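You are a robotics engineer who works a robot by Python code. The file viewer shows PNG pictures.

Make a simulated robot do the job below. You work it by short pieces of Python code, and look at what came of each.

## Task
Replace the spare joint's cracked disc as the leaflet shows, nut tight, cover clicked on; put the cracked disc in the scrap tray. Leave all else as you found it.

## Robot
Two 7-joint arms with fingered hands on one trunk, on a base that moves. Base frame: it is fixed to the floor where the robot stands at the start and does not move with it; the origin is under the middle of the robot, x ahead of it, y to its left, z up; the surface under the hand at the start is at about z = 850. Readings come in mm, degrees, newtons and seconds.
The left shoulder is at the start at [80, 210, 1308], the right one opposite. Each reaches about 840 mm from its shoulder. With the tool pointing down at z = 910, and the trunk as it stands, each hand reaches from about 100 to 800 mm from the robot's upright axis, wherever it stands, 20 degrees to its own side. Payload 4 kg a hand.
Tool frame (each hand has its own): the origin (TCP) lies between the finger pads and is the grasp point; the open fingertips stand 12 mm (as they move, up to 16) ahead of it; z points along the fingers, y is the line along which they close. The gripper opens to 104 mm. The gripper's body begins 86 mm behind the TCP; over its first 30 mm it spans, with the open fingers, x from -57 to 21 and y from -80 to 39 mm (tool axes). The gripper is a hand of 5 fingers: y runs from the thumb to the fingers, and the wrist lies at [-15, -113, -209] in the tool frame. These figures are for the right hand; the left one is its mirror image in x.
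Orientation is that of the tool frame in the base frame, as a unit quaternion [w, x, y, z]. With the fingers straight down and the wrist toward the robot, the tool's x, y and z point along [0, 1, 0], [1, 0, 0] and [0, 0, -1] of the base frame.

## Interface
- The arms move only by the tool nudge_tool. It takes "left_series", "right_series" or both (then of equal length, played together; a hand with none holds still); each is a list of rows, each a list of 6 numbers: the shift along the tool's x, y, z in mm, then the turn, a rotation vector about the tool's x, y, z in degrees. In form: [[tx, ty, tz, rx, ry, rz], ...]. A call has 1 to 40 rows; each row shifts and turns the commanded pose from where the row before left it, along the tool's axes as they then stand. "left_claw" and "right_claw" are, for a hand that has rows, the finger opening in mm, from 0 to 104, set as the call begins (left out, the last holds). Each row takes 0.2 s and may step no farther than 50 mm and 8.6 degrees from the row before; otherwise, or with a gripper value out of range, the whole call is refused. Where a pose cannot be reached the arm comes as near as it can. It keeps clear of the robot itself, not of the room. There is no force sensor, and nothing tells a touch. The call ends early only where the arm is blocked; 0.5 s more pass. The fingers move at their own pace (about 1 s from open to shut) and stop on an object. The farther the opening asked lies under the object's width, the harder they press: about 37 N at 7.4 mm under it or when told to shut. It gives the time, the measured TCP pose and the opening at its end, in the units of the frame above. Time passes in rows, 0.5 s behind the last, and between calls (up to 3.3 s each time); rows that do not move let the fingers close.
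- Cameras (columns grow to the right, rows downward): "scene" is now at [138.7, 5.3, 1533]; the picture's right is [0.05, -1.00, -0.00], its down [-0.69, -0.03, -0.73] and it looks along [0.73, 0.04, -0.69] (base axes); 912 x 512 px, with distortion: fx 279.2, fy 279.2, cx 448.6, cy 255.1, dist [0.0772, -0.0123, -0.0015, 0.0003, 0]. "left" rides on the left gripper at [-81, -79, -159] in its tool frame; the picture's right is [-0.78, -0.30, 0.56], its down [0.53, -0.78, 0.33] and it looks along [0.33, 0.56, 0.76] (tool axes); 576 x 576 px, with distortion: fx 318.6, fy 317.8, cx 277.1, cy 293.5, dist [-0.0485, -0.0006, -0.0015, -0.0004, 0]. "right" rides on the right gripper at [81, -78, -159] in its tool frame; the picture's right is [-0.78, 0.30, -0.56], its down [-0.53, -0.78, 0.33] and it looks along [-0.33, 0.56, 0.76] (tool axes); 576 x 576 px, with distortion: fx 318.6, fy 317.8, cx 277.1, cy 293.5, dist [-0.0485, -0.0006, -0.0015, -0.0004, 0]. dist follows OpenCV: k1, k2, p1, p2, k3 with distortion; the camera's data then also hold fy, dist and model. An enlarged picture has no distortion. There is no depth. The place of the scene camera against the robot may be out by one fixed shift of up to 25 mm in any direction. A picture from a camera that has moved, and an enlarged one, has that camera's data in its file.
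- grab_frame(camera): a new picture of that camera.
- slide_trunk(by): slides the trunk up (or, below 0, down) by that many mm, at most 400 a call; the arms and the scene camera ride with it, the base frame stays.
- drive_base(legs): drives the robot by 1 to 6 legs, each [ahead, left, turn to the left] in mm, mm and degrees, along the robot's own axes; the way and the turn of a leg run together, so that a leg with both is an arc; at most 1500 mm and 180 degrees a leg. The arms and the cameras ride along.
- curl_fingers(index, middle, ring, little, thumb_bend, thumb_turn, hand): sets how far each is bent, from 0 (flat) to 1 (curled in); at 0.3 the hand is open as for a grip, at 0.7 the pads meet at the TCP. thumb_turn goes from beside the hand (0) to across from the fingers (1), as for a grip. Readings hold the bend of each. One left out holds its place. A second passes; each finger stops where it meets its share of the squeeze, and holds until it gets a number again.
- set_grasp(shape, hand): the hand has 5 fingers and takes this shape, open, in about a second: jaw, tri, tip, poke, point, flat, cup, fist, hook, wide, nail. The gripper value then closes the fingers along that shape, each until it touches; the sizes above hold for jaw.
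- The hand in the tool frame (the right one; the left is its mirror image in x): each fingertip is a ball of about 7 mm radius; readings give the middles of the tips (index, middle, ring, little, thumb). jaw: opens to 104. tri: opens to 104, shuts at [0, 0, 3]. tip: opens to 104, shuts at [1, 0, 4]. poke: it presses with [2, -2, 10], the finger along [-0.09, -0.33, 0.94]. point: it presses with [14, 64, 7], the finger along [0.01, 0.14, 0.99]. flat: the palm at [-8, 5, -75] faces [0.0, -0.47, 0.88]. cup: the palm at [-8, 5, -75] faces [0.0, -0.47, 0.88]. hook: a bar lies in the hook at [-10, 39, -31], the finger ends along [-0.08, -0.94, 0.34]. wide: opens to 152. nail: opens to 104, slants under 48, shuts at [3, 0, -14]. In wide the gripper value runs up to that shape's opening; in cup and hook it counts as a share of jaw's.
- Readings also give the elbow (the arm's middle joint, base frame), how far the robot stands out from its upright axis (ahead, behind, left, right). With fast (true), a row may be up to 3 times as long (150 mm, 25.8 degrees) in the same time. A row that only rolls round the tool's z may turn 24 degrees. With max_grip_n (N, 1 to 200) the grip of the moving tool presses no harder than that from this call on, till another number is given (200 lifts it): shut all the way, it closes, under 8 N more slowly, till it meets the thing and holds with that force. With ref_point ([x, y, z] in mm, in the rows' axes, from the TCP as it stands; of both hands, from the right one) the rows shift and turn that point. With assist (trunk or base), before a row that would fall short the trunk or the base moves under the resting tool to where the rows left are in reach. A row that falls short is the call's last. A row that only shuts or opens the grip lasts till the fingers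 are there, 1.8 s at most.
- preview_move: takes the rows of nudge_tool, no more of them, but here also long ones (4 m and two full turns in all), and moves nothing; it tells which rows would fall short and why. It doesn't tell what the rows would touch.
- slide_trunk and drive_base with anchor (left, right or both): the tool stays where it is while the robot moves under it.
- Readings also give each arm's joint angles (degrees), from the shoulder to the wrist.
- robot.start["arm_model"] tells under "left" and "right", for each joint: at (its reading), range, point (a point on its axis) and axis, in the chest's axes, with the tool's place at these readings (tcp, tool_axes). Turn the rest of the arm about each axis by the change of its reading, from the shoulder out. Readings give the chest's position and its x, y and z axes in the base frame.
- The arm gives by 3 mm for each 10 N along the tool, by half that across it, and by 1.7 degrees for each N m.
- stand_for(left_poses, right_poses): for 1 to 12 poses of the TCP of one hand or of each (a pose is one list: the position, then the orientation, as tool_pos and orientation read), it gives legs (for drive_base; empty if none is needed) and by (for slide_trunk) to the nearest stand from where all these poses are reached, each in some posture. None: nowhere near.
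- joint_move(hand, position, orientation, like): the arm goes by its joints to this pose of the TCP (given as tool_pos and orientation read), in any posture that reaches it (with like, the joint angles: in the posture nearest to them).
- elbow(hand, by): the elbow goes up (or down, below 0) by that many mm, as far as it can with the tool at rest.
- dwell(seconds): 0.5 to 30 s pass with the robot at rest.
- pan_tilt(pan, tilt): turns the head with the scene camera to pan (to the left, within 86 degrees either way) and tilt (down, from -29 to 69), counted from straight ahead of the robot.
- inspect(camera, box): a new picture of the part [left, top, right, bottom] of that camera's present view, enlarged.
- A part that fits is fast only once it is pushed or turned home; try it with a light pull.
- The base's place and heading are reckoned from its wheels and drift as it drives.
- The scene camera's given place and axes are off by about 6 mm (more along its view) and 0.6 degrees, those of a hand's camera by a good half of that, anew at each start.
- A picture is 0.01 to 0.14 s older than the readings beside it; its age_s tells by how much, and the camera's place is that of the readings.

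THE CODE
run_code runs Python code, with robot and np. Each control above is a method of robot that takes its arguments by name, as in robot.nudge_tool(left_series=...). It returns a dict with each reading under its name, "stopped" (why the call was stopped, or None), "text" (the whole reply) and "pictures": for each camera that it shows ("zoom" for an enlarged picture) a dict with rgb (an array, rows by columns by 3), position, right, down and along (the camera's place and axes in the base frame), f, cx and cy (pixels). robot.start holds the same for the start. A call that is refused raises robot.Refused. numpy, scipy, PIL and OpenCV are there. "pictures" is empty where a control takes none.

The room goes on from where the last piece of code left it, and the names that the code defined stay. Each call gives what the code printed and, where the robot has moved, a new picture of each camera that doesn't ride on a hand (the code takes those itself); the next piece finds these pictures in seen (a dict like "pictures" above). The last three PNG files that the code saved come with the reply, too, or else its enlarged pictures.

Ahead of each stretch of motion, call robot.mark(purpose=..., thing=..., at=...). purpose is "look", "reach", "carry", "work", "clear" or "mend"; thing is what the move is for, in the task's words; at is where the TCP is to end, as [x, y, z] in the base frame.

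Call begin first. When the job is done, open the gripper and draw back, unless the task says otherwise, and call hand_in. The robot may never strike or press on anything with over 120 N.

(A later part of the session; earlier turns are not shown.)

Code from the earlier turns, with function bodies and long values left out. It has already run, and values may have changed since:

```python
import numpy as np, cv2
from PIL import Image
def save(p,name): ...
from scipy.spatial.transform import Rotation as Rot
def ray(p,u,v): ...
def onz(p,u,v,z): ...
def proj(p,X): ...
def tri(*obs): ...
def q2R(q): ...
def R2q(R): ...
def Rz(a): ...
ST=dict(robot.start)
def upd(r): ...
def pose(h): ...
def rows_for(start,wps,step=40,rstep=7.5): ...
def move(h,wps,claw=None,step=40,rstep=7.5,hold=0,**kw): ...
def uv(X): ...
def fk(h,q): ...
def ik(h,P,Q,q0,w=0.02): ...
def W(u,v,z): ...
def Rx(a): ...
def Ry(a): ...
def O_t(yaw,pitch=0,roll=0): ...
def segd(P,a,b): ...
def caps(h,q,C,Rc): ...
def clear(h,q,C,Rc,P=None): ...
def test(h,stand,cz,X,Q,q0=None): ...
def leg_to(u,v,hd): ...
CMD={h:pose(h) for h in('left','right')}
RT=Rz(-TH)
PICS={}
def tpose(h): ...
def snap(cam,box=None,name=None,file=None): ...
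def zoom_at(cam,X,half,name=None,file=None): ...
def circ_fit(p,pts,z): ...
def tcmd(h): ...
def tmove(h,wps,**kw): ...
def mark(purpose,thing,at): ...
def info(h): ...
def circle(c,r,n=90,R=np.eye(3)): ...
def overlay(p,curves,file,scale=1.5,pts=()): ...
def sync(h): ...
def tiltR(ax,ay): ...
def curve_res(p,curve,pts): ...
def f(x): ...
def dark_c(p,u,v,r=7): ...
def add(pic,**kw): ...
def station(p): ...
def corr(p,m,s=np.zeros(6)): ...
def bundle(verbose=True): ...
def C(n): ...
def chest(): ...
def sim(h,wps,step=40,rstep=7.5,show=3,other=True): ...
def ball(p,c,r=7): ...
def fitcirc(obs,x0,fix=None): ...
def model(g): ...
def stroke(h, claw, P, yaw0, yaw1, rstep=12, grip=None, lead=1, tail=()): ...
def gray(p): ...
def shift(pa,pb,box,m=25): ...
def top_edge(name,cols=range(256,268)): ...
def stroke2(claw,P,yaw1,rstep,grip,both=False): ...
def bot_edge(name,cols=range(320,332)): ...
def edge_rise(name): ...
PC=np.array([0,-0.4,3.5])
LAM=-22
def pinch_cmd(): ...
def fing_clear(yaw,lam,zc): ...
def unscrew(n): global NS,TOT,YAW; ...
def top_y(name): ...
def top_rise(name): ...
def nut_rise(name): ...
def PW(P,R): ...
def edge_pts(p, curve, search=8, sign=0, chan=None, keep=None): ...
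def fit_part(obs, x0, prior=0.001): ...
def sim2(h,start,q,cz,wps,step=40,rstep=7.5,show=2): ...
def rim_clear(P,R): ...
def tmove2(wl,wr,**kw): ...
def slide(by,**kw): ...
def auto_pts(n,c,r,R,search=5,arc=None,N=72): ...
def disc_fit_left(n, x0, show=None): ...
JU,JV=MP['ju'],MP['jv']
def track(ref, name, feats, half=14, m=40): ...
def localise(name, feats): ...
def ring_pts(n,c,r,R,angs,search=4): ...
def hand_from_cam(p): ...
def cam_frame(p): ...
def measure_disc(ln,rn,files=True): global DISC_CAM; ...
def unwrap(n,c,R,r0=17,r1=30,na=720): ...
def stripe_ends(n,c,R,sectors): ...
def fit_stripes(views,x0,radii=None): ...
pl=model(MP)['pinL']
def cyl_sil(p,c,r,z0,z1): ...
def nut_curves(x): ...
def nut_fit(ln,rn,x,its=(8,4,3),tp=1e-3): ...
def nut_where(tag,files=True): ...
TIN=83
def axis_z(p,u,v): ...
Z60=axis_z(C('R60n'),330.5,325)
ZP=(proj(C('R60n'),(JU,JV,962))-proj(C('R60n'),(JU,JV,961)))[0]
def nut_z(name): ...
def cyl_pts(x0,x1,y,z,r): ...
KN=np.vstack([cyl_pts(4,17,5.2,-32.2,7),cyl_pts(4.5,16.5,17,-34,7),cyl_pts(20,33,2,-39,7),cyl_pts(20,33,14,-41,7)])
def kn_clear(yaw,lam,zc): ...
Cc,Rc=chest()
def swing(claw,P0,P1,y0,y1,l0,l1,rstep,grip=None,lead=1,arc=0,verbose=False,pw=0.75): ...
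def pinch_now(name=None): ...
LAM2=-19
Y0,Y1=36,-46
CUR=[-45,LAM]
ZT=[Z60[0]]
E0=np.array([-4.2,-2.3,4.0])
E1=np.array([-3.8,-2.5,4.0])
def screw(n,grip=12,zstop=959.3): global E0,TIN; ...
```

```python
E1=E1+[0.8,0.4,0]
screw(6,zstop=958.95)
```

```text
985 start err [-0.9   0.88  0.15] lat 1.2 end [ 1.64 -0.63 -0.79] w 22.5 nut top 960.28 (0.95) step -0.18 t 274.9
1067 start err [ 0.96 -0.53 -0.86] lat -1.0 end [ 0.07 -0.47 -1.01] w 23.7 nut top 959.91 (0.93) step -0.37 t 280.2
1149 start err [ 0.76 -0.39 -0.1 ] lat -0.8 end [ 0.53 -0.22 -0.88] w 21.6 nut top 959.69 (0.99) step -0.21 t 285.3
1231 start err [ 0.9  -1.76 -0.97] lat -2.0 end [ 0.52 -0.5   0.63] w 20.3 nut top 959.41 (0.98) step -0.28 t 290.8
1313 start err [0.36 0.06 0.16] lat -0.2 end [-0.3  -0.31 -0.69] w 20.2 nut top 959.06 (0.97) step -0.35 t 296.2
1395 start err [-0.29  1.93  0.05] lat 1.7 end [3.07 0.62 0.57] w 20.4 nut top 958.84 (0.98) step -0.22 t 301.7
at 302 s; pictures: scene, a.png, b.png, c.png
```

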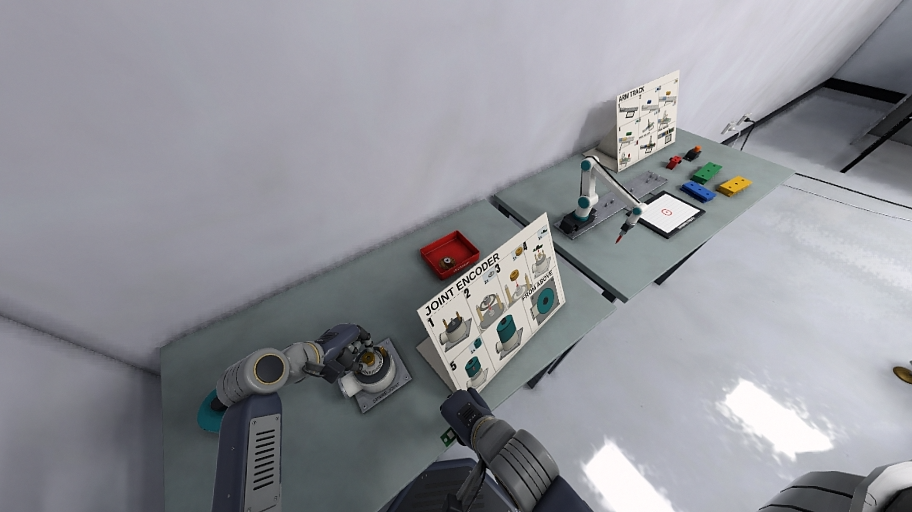

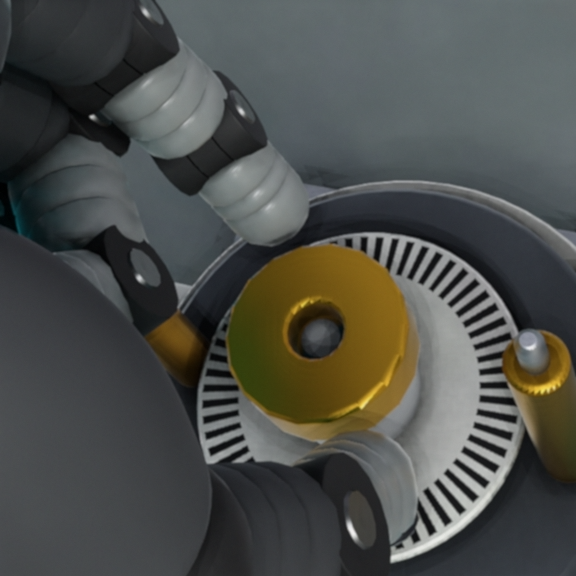

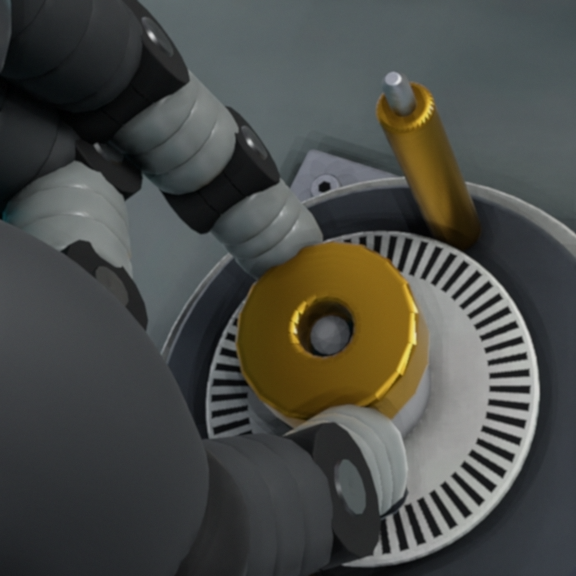

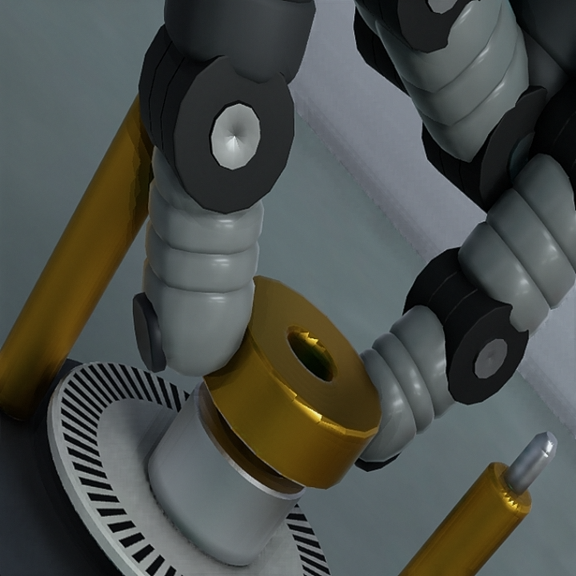

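```python
def hole_lat(name):
    # nut centre against the pinch line, from the left picture (upright hand)
    d,s=shift(PICS['L14j'],PICS[name],(255,280,330,365),40); return d,s
save(PICS['L14j'],'c.png')
tg=np.array([JU,JV,953.9]); E2=np.array([-3.6,-1.6,4.0])
swing(33,pinch_cmd(),tg-E2,CUR[0],0,CUR[1],0,8.4); CUR[:]=[0,0]
p=pinch_now('L61n'); print('pinch err',p-tg); snap('right',[255,0,351,96],'R61n','b.png'); save(PICS['L61n'],'a.png')
```

```text
pinch err [0.91 0.23 0.68]
at 304 s; pictures: scene, c.png, b.png, a.png
```

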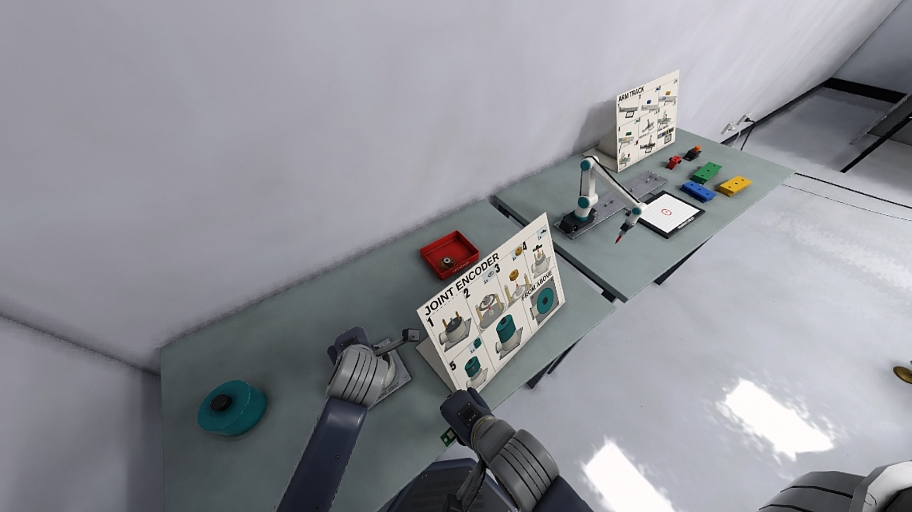

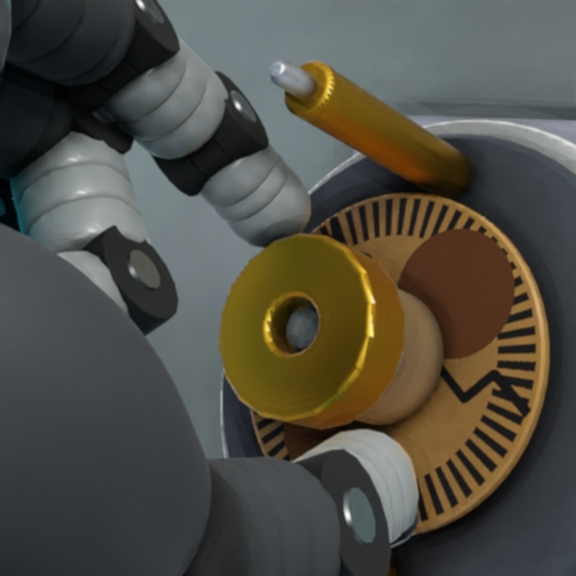

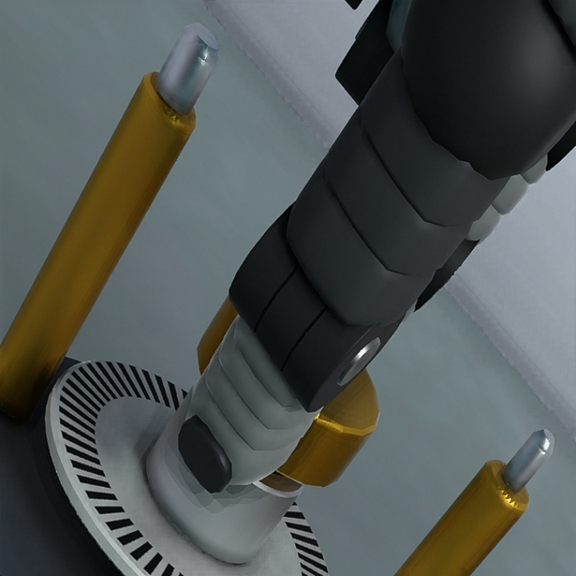

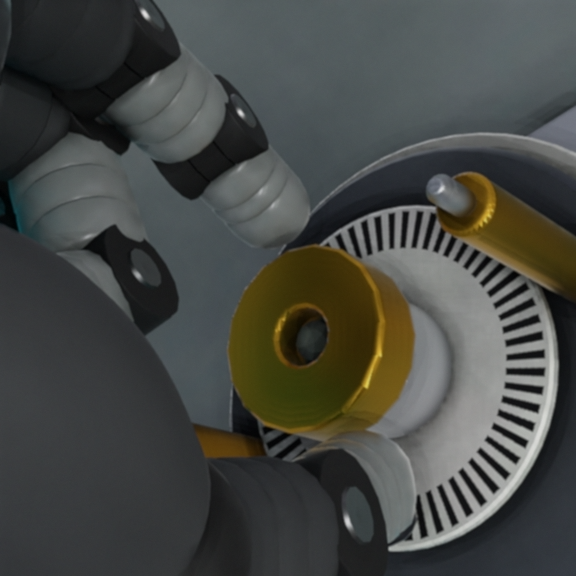

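```python
def facet_phase(name,angs,z):
    # top rim silhouette, radius against angle; the nut has 20 flats
    q=C(name); pts=ring_pts(name,np.array([JU,JV,z]),13.9,np.eye(3),angs,7)
    P=np.array([onz(q,u,v,z)[:2] for u,v in pts])-[JU,JV]; a=np.arctan2(P[:,1],P[:,0]); r=np.linalg.norm(P,axis=1)
    def fit(k):
        A=np.c_[np.ones_like(a),np.cos(a),np.sin(a),np.cos(2*a),np.sin(2*a),np.cos(k*a),np.sin(k*a)]; w=np.ones_like(a)
        for _ in range(6):
            s=np.linalg.lstsq(A*w[:,None],r*w,rcond=None)[0]; e=A@s-r; w=1/np.sqrt(1+(e/0.06)**2)
        return s,np.median(np.abs(e))
    s,e=fit(20); return round(float(np.degrees(np.arctan2(s[6],s[5]))/20%18),1),round(float(np.hypot(s[5],s[6])),3),round(float(e),3),[round(float(np.hypot(*fit(k)[0][5:])),3) for k in(16,18,20,24)]
print('before',facet_phase('L61n',np.arange(-20,120,1.5),958.4),facet_phase('Lend',np.arange(-20,80,1.5),958.4),facet_phase('Lopen',np.arange(0,160,1.5),958.6))
pc=pinch_cmd()
swing(0,pc,pc+[-0.3,-0.3,-0.5],0,-45,0,0,7.6,grip=28,lead=2); CUR[:]=[-45,0]; print(ST['left_fingertips'],ST['left_width'])
p=pinch_now('L62n'); print('pinch err',p-tg,'rot',np.degrees(Rot.from_matrix(tpose('left')[1]@O_t(-45).T).as_rotvec())); snap('right',[255,0,351,96],'R62n','b.png'); save(PICS['L62n'],'a.png'); print(nut_z('R62n'))
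print('after',facet_phase('L62n',np.arange(-20,75,1.5),958.2))
```

```text
before (8.9, 0.009, 0.069, [0.057, 0.089, 0.009, 0.041]) (10.1, 0.031, 0.141, [0.253, 0.079, 0.031, 0.115]) (16.1, 0.023, 0.085, [0.072, 0.033, 0.023, 0.038])
[[0.3, 14.6, 4.4], [8.0, -2.8, -59.6], [24.7, -4.4, -66.1], [37.5, -6.5, -72.1], [1.7, -18.0, 3.0]] 16.9
pinch err [ 2.76  1.9  -0.02] rot [ 0.15 -0.86 -0.56]
(np.float64(958.6790130500135), 0.9211198687553406)
after (7.9, 0.073, 0.039, [0.039, 0.065, 0.073, 0.046])
at 307 s; pictures: scene, b.png, a.png
```

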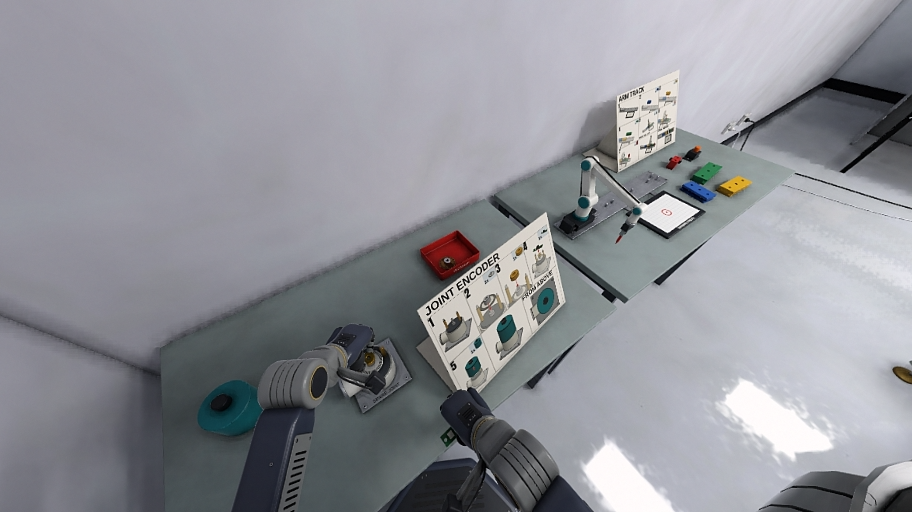

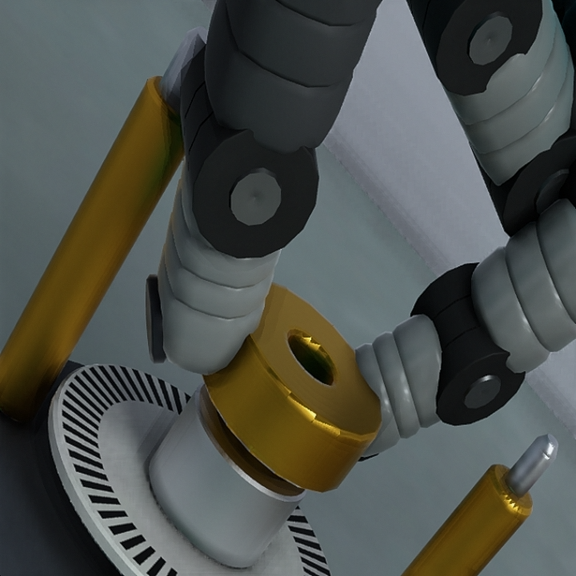

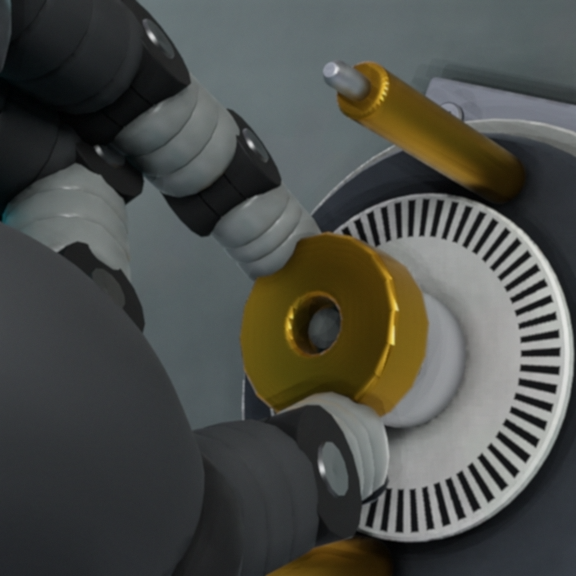

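```python
def facet_phase(name,angs,z,K=18):
    q=C(name); pts=ring_pts(name,np.array([JU,JV,z]),13.9,np.eye(3),angs,7)
    P=np.array([onz(q,u,v,z)[:2] for u,v in pts])-[JU,JV]; a=np.arctan2(P[:,1],P[:,0]); r=np.linalg.norm(P,axis=1)
    def fit(k):
        A=np.c_[np.ones_like(a),np.cos(a),np.sin(a),np.cos(k*a),np.sin(k*a)]; w=np.ones_like(a)
        for _ in range(6):
            s=np.linalg.lstsq(A*w[:,None],r*w,rcond=None)[0]; e=A@s-r; w=1/np.sqrt(1+(e/0.06)**2)
        return s,np.median(np.abs(e))
    s,e=fit(K); return round(float(np.degrees(np.arctan2(s[4],s[3]))/K%(360/K)),1),round(float(np.hypot(s[3],s[4])),3),round(float(e),3),[round(float(fit(k)[1]),3) for k in(16,17,18,19,20)]
E2=E2+[0.6,0.2,0.3]
def tighten(tag,grip,ang=50):
    global E2
    tg=np.array([JU,JV,953.7])
    swing(33,pinch_cmd(),tg-E2,CUR[0],0,0,0,12.6); CUR[:]=[0,0]
    p=pinch_now('L%sa'%tag); e=p-tg; print('start err',e,'phase',facet_phase('L%sa'%tag,np.arange(10,125,1.5),958.2))
    if abs(e[1])>1.1:
        R0_=O_t(0); tmove('left',[(PW(pinch_cmd()-[0.5*e[0],0.8*e[1],0],R0_),R0_)]); p=pinch_now(); print('  corrected',p-tg)
    pc=pinch_cmd()
    swing(0,pc,pc+[-1.2,-1.0,-0.4],0,-ang,0,0,8.4,grip=grip,lead=2); CUR[:]=[-ang,0]; print(ST['left_fingertips'][0],ST['left_fingertips'][4],ST['left_width'])
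    p=pinch_now('L%sb'%tag); print('end err',p-tg,'rot',np.degrees(Rot.from_matrix(tpose('left')[1]@O_t(-ang).T).as_rotvec()))
    snap('right',[255,0,351,96],'R%sb'%tag,'b.png'); save(PICS['L%sb'%tag],'a.png'); print('nut top',nut_z('R%sb'%tag))
print(facet_phase('L61n',np.arange(10,125,1.5),958.4))
tighten('63',22)
```

```text
(11.6, 0.058, 0.051, [0.045, 0.053, 0.051, 0.052, 0.063])
start err [0.82 0.88 1.36] phase (10.4, 0.068, 0.038, [0.041, 0.04, 0.038, 0.037, 0.028])
[-1.2, 16.2, 3.8] [-4.6, -19.5, 3.4] 19.1
end err [ 0.88  0.36 -0.6 ] rot [ 0.04 -0.51 -0.68]
nut top (np.float64(959.7085694875857), 0.9387158155441284)
at 312 s; pictures: scene, b.png, a.png
```

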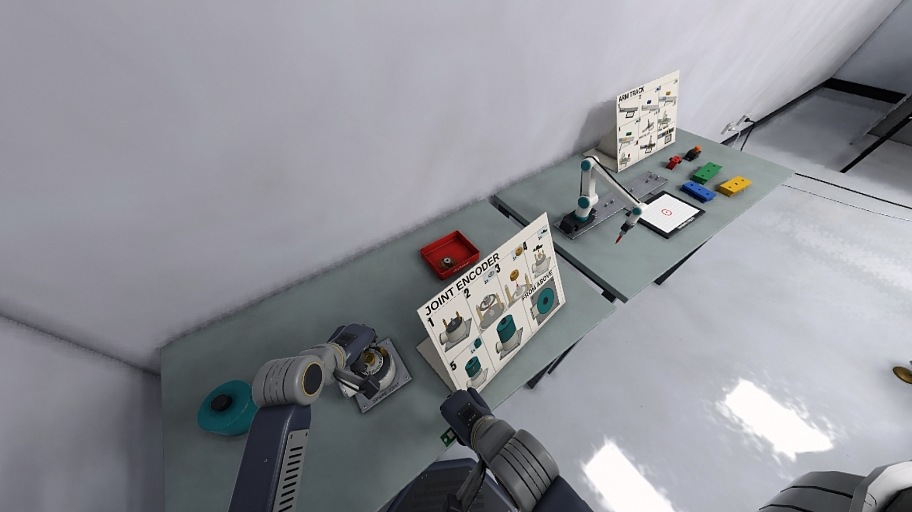

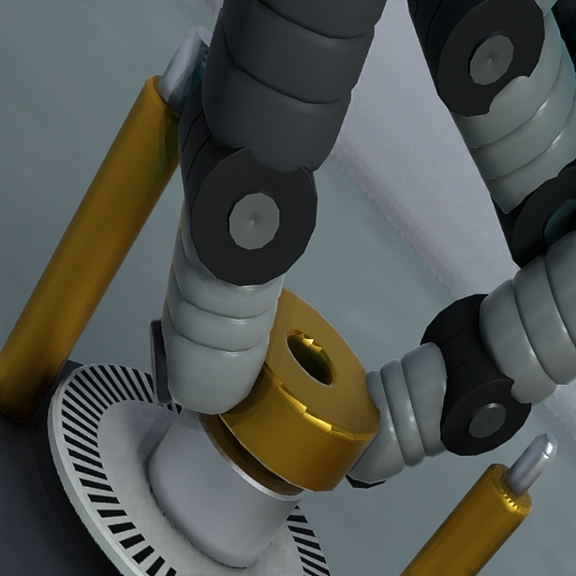

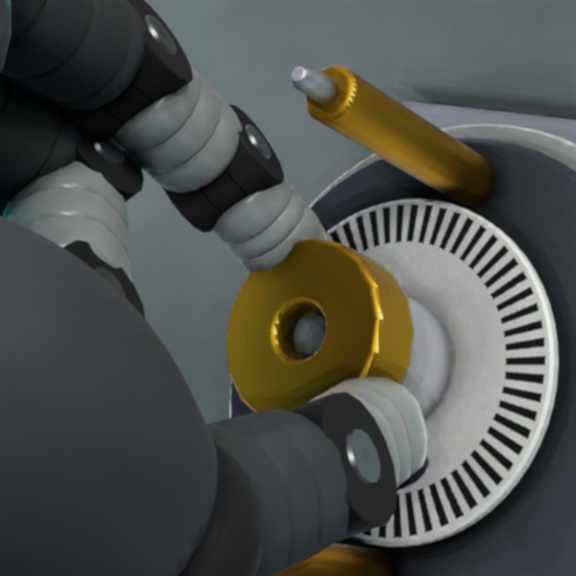

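```python
def nut_z(name):
    d,s=shift(PICS['R60n'],PICS[name],(300,292,362,360),60); d0,s0=shift(PICS['R60n'],PICS[name],(45,470,150,570),20)
    d1,s1=shift(PICS['R60n'],PICS[name],(465,470,530,560),12)
    dd=d-(d0+d1)/2; return round(float(Z60[0]+dd@ZP/(ZP@ZP)),2),round(s,2),d,d0,d1
for n in('Rend','R62n','R63b'): print(n,nut_z(n))
def crops(names,box,file,sc=3.2):
    ims=[cv2.resize(np.ascontiguousarray(np.asarray(PICS[n]['rgb']).astype(np.uint8)[box[1]:box[3],box[0]:box[2]]),None,fx=sc,fy=sc,interpolation=cv2.INTER_CUBIC) for n in names]
    Image.fromarray(cv2.convertScaleAbs(np.hstack(ims),alpha=1.3)).save(file)
crops(['Rend','R62n','R63b'],(245,310,395,500),'a.png')
```

```text
Rend (958.84, 0.98, array([-18.09,  28.37]), array([0.48, 0.54]), array([0.77, 0.63]))
R62n (958.68, 0.92, array([-17.02,  32.09]), array([1.46, 2.69]), array([1.75, 2.82]))
R63b (958.68, 0.94, array([-19.99,  29.77]), array([0.66, 1.88]), array([1.03, 2.17]))
at 312 s; pictures: a.png
```

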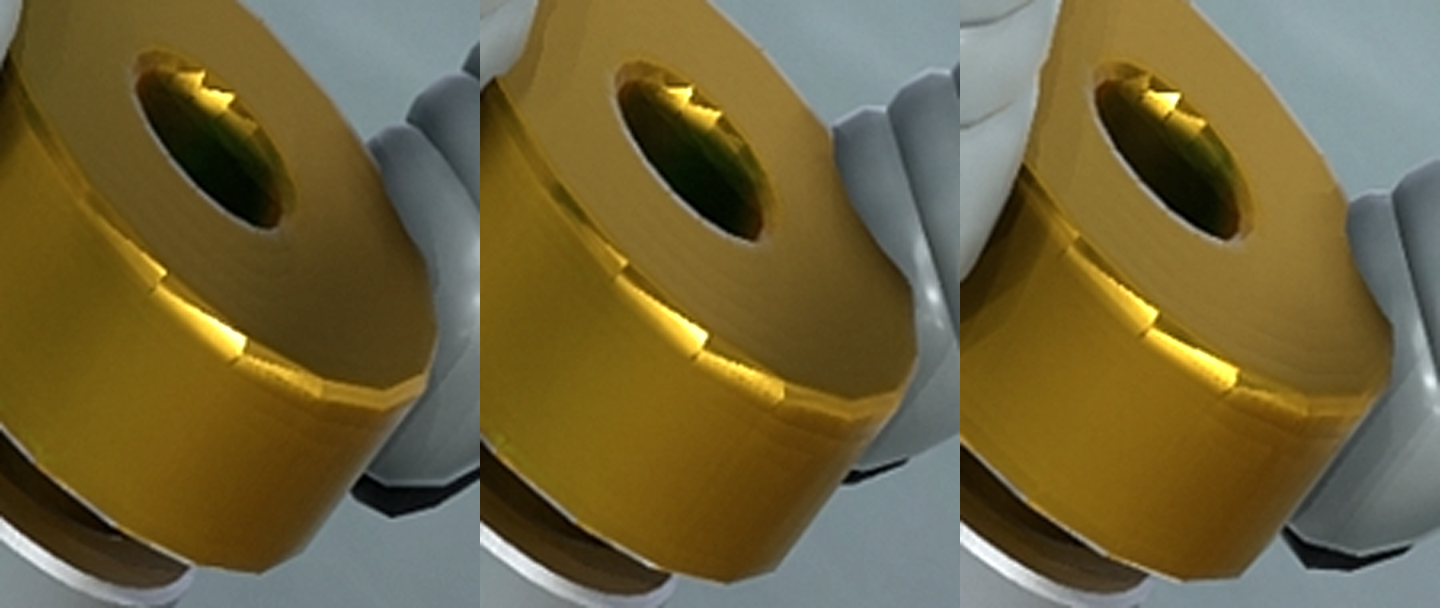

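```python
E2=E2+[0.4,0.4,0.6]
tighten('64',34,ang=45)
crops(['R62n','R63b','R64b'],(245,310,395,500),'c.png')
```

```text
start err [0.56 0.26 0.44] phase (16.1, 0.091, 0.069, [0.08, 0.07, 0.069, 0.067, 0.067])
[-0.5, 17.0, 3.9] [-2.3, -17.1, 1.9] 16.9
end err [-0.5   0.92 -1.79] rot [-0.07 -0.73 -0.67]
nut top (958.52, 0.93, array([-18.67,  32.82]), array([2.25, 2.65]), array([3.08, 5.15]))
at 317 s; pictures: scene, b.png, a.png, c.png
```

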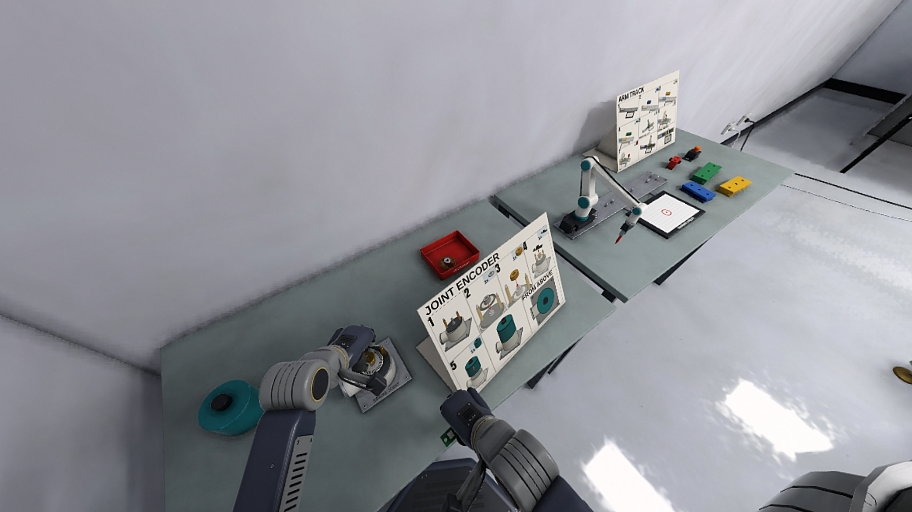

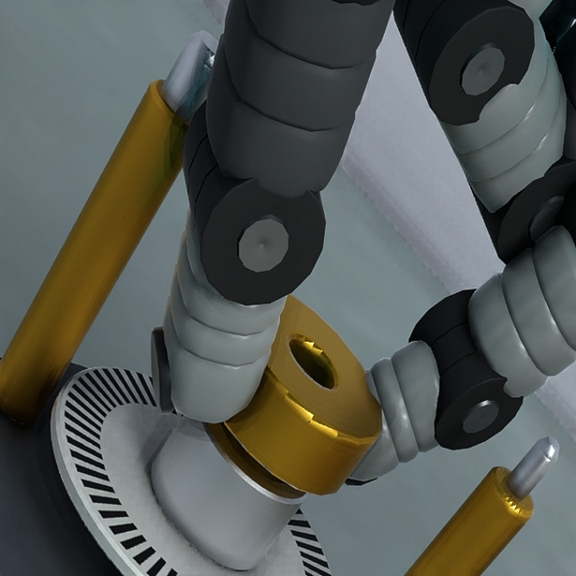

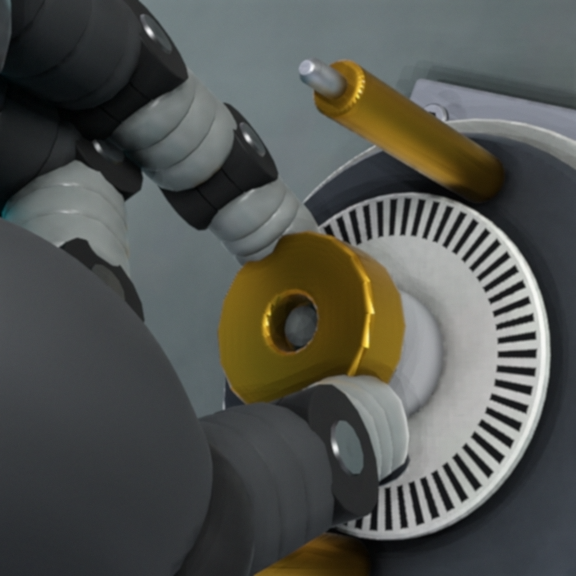

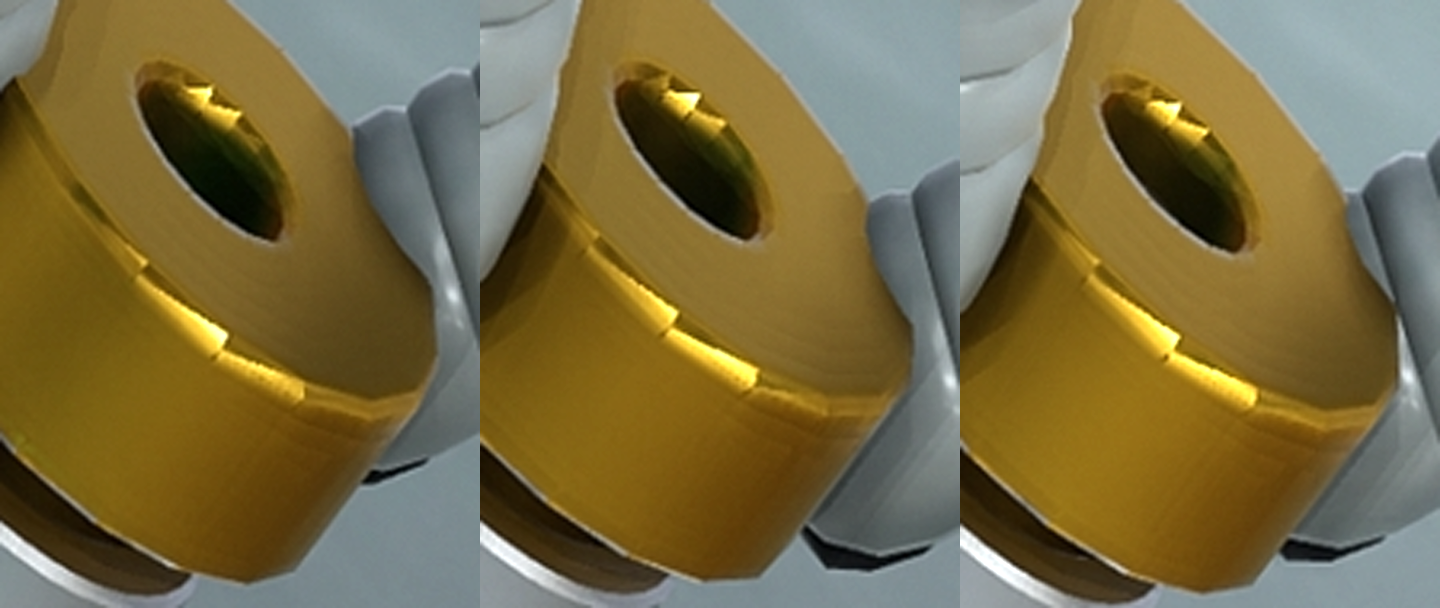

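```python
print(CUR, tpose('left'), tcmd('left'))
print(list(PICS.keys())[-20:])
```

```text
[-45, 0] (array([738.78, 297.99, 957.1 ]), array([[ 0.72,  0.7 ,  0.01],
       [ 0.7 , -0.72, -0.  ],
       [ 0.01,  0.01, -1.  ]])) (array([740.78, 297.32, 951.9 ]), array([[ 0.71,  0.71, -0.  ],
       [ 0.71, -0.71, -0.  ],
       [ 0.  ,  0.  , -1.  ]]))
['R57n', 'L57z', 'L58n', 'R58n', 'L59n', 'R59n', 'R60n', 'L60n', 'Lopen', 'Lend', 'L61n', 'R61n', 'L62n', 'R62n', 'L63a', 'L63b', 'R63b', 'L64a', 'L64b', 'R64b']
at 317 s; pictures: none, as the robot has not moved
```

```python
mark('work','nut',(JU,JV,954))
tighten('65',36,ang=45)
crops(['R62n','R63b','R64b','R65b'],(245,310,395,500),'c.png')
```

```text
start err [-0.6  -0.36 -1.6 ] phase (4.7, 0.088, 0.05, [0.059, 0.057, 0.05, 0.053, 0.056])
[-0.2, 17.9, 4.5] [-8.7, -14.7, 2.3] 19.4
end err [-0.32  1.46 -2.62] rot [ 0.28 -0.64  0.14]
nut top (958.36, 0.9, array([-16.36,  35.38]), array([2.08, 1.79]), array([4.68, 6.  ]))
at 322 s; pictures: scene, b.png, a.png, c.png
```

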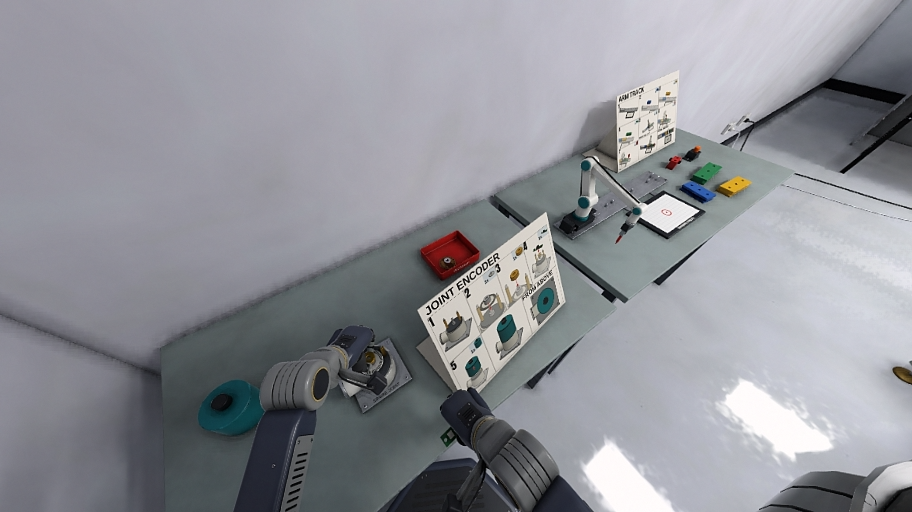

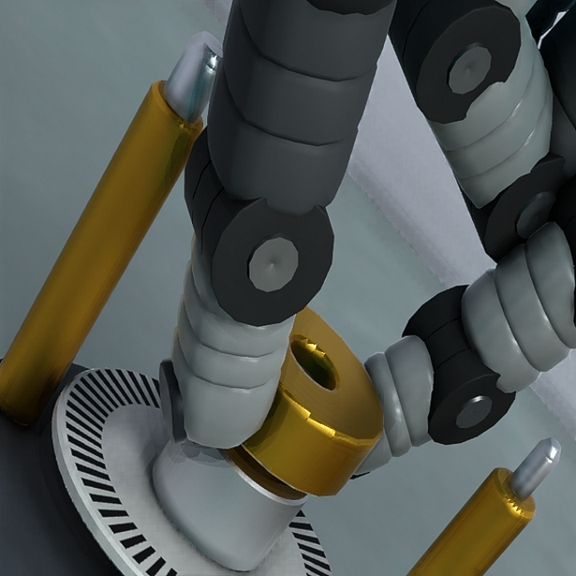

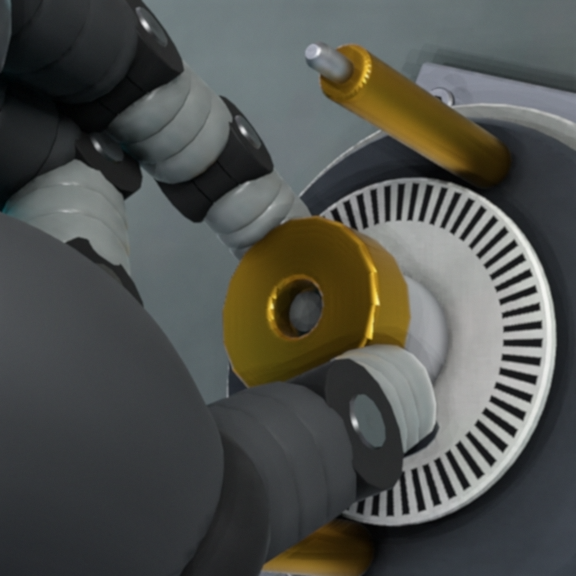

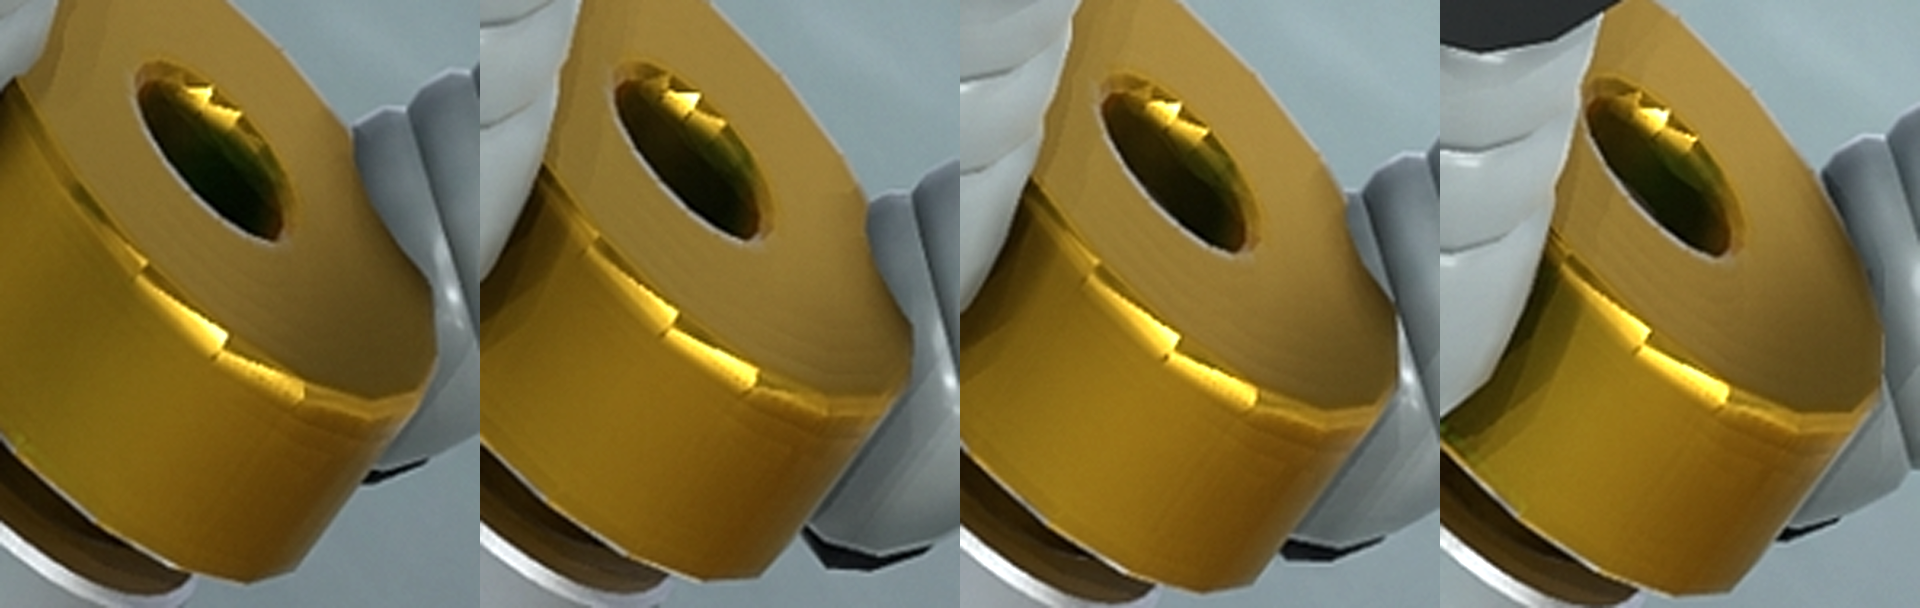

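```python
print(ZP,Z60)
names=['R60n','R61n','R62n','R63b','R64b','R65b']
ims=[np.asarray(PICS[n]['rgb']).astype(np.uint8) for n in names]
Image.fromarray(np.vstack([np.hstack(ims[:3]),np.hstack(ims[3:])])).save('a.png')
crops(names[2:],(190,420,340,576),'b.png',3.2)
for n in names: print(n,PICS[n]['position'],PICS[n]['along'])
```

```text
[ 4.3  -6.22] (np.float64(963.2664441055754), 0.21290267263282492)
R60n [ 437.79  284.01 1075.7 ] [ 0.57 -0.3  -0.76]
R61n [ 437.75  283.02 1075.4 ] [ 0.57 -0.31 -0.76]
R62n [ 438.43  284.04 1074.9 ] [ 0.57 -0.31 -0.76]
R63b [ 438.13  283.71 1074.9 ] [ 0.57 -0.31 -0.76]
R64b [ 436.39  284.85 1075.6 ] [ 0.57 -0.3  -0.76]
R65b [ 436.68  285.18 1075.5 ] [ 0.57 -0.3  -0.76]
at 322 s; pictures: a.png, b.png
```

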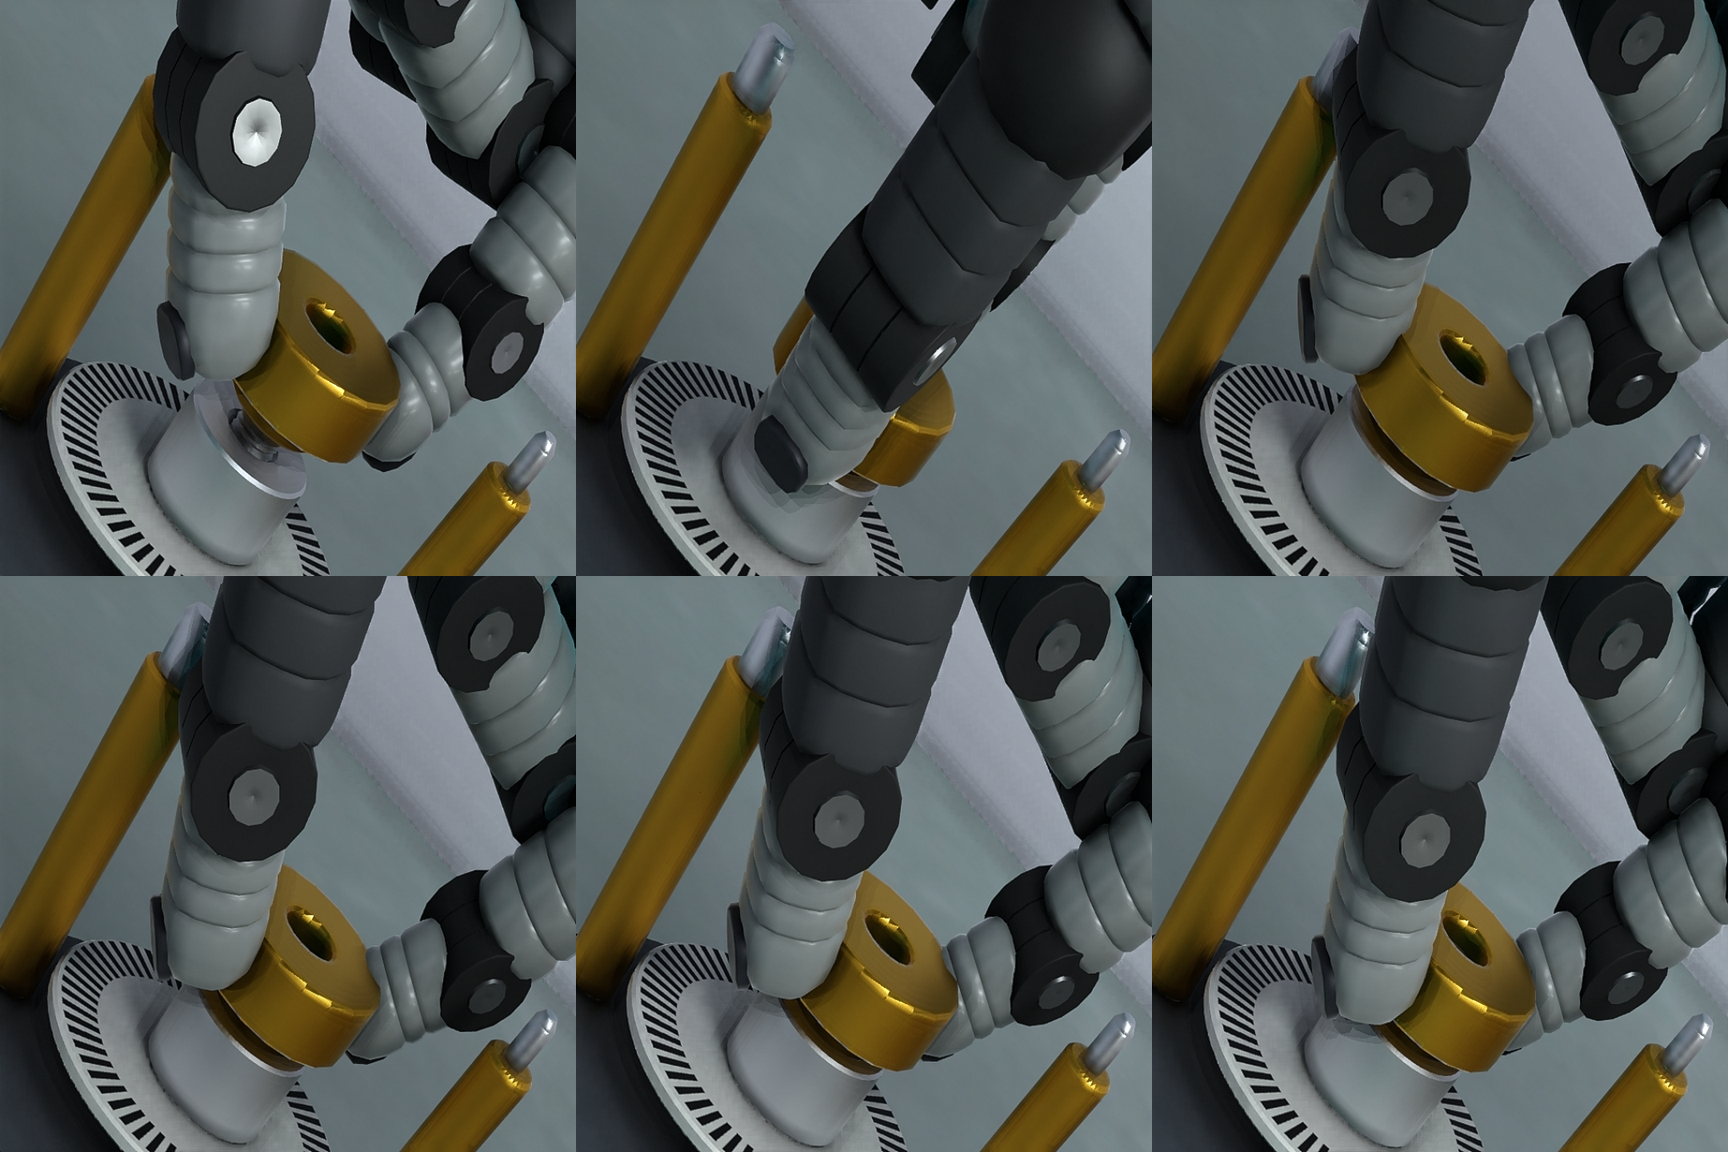

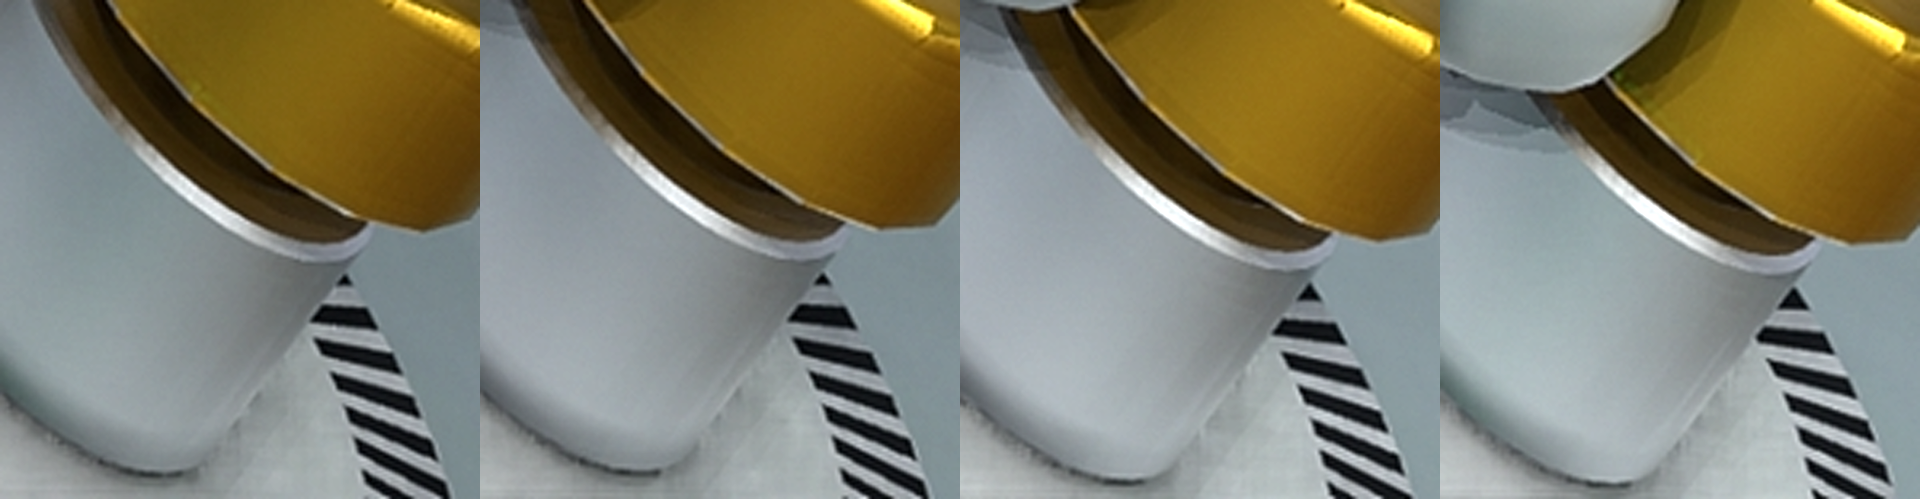

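```python
def gray(n):
    return cv2.cvtColor(np.asarray(PICS[n]['rgb']).astype(np.uint8),cv2.COLOR_RGB2GRAY).astype(np.float32)
def ecc(na,nb,box,init=(0,0),grad=True):
    A=gray(na);B=gray(nb)
    if grad:
        g=lambda I:np.sqrt(np.hypot(cv2.Sobel(cv2.GaussianBlur(I,(0,0),1.2),cv2.CV_32F,1,0),cv2.Sobel(cv2.GaussianBlur(I,(0,0),1.2),cv2.CV_32F,0,1))+4)
        A=g(A);B=g(B)
    T=A[box[1]:box[3],box[0]:box[2]]
    M=np.array([[1,0,box[0]+init[0]],[0,1,box[1]+init[1]]],np.float32)
    c,M=cv2.findTransformECC(T,B,M,cv2.MOTION_TRANSLATION,(3,200,1e-6),None,1)
    return np.array([M[0,2]-box[0],M[1,2]-box[1]]),c
ref='R62n'
for n in ['R63b','R64b','R65b']:
    ini=(0,0) if n=='R63b' else (2,3)
    st,c1=ecc(ref,n,(285,505,335,572),ini)
    hb,c2=ecc(ref,n,(215,548,255,572),ini)
    ho,c3=ecc(ref,n,(284,348,340,392),ini)
    bo,c4=ecc(ref,n,(305,470,355,500),ini)
    rim,c5=ecc(ref,n,(255,488,296,506),ini)
    f=lambda d:round(float((d-st)@ZP/(ZP@ZP)),3)
    print(n,'stripes',st,round(c1,2),'hub',hb,round(c2,2),'rim',rim,round(c5,2),'hole',ho,round(c3,2),'bottom',bo,round(c4,2),' dz hole',f(ho),'dz bottom',f(bo))
```

```text
R63b stripes [-0.46 -0.31] 0.99 hub [-0.94 -0.6 ] 0.95 rim [-0.77 -0.66] 0.99 hole [-0.86  0.05] 0.97 bottom [-2.05  0.02] 0.66  dz hole -0.069 dz bottom -0.156
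R64b stripes [1.94 4.32] 0.97 hub [1.58 2.25] 0.93 rim [1.61 2.52] 0.98 hole [1.33 4.02] 0.97 bottom [0.5  3.63] 0.7  dz hole -0.014 dz bottom -0.033
R65b stripes [2.01 1.16] 0.9 hub [2.52 3.16] 0.87 rim [2.87 3.57] 0.98 hole [2.76 5.37] 0.95 bottom [1.85 4.66] 0.87  dz hole -0.4 dz bottom -0.393
at 322 s; pictures: none, as the robot has not moved
```

```python
names=['R12j','R14j','R15j','R16j','R17j','R65b']
ims=[np.asarray(PICS[n]['rgb']).astype(np.uint8) for n in names]
Image.fromarray(np.vstack([np.hstack(ims[:3]),np.hstack(ims[3:])])).save('a.png')
print([n for n,p in PICS.items() if p.get('cam')=='left'])
```

```text
['L1j', 'L1t', 'L1d', 'L1', 'L2', 'L2j', 'L3j', 'L4j', 'L5j', 'L6c', 'L7', 'L7j', 'L7b', 'L7p', 'L7d', 'L7c', 'L8', 'L9', 'L10', 'L11', 'L12j', 'L13j', 'L14j', 'L15j', 'L16j', 'L17j', 'L18j', 'L19j', 'L20j', 'L21j', 'L22j', 'L23j', 'L25n', 'L26n', 'L27n', 'L28j', 'L29j', 'L30j', 'L31j', 'L32j', 'L33', 'L33t', 'L34', 'L35', 'L36', 'L37d', 'L38d', 'L39d', 'L39e', 'L41d', 'L42d', 'L43d', 'L44d', 'L45d', 'L46d', 'L47d', 'L48d', 'L49d', 'L49z', 'L50d', 'L51d', 'L53n', 'L54n', 'L55n', 'L56n', 'L57n', 'L57z', 'L58n', 'L59n', 'L60n', 'Lopen', 'Lend', 'L61n', 'L62n', 'L63a', 'L63b', 'L64a', 'L64b', 'L65a', 'L65b']
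at 322 s; pictures: a.png
```

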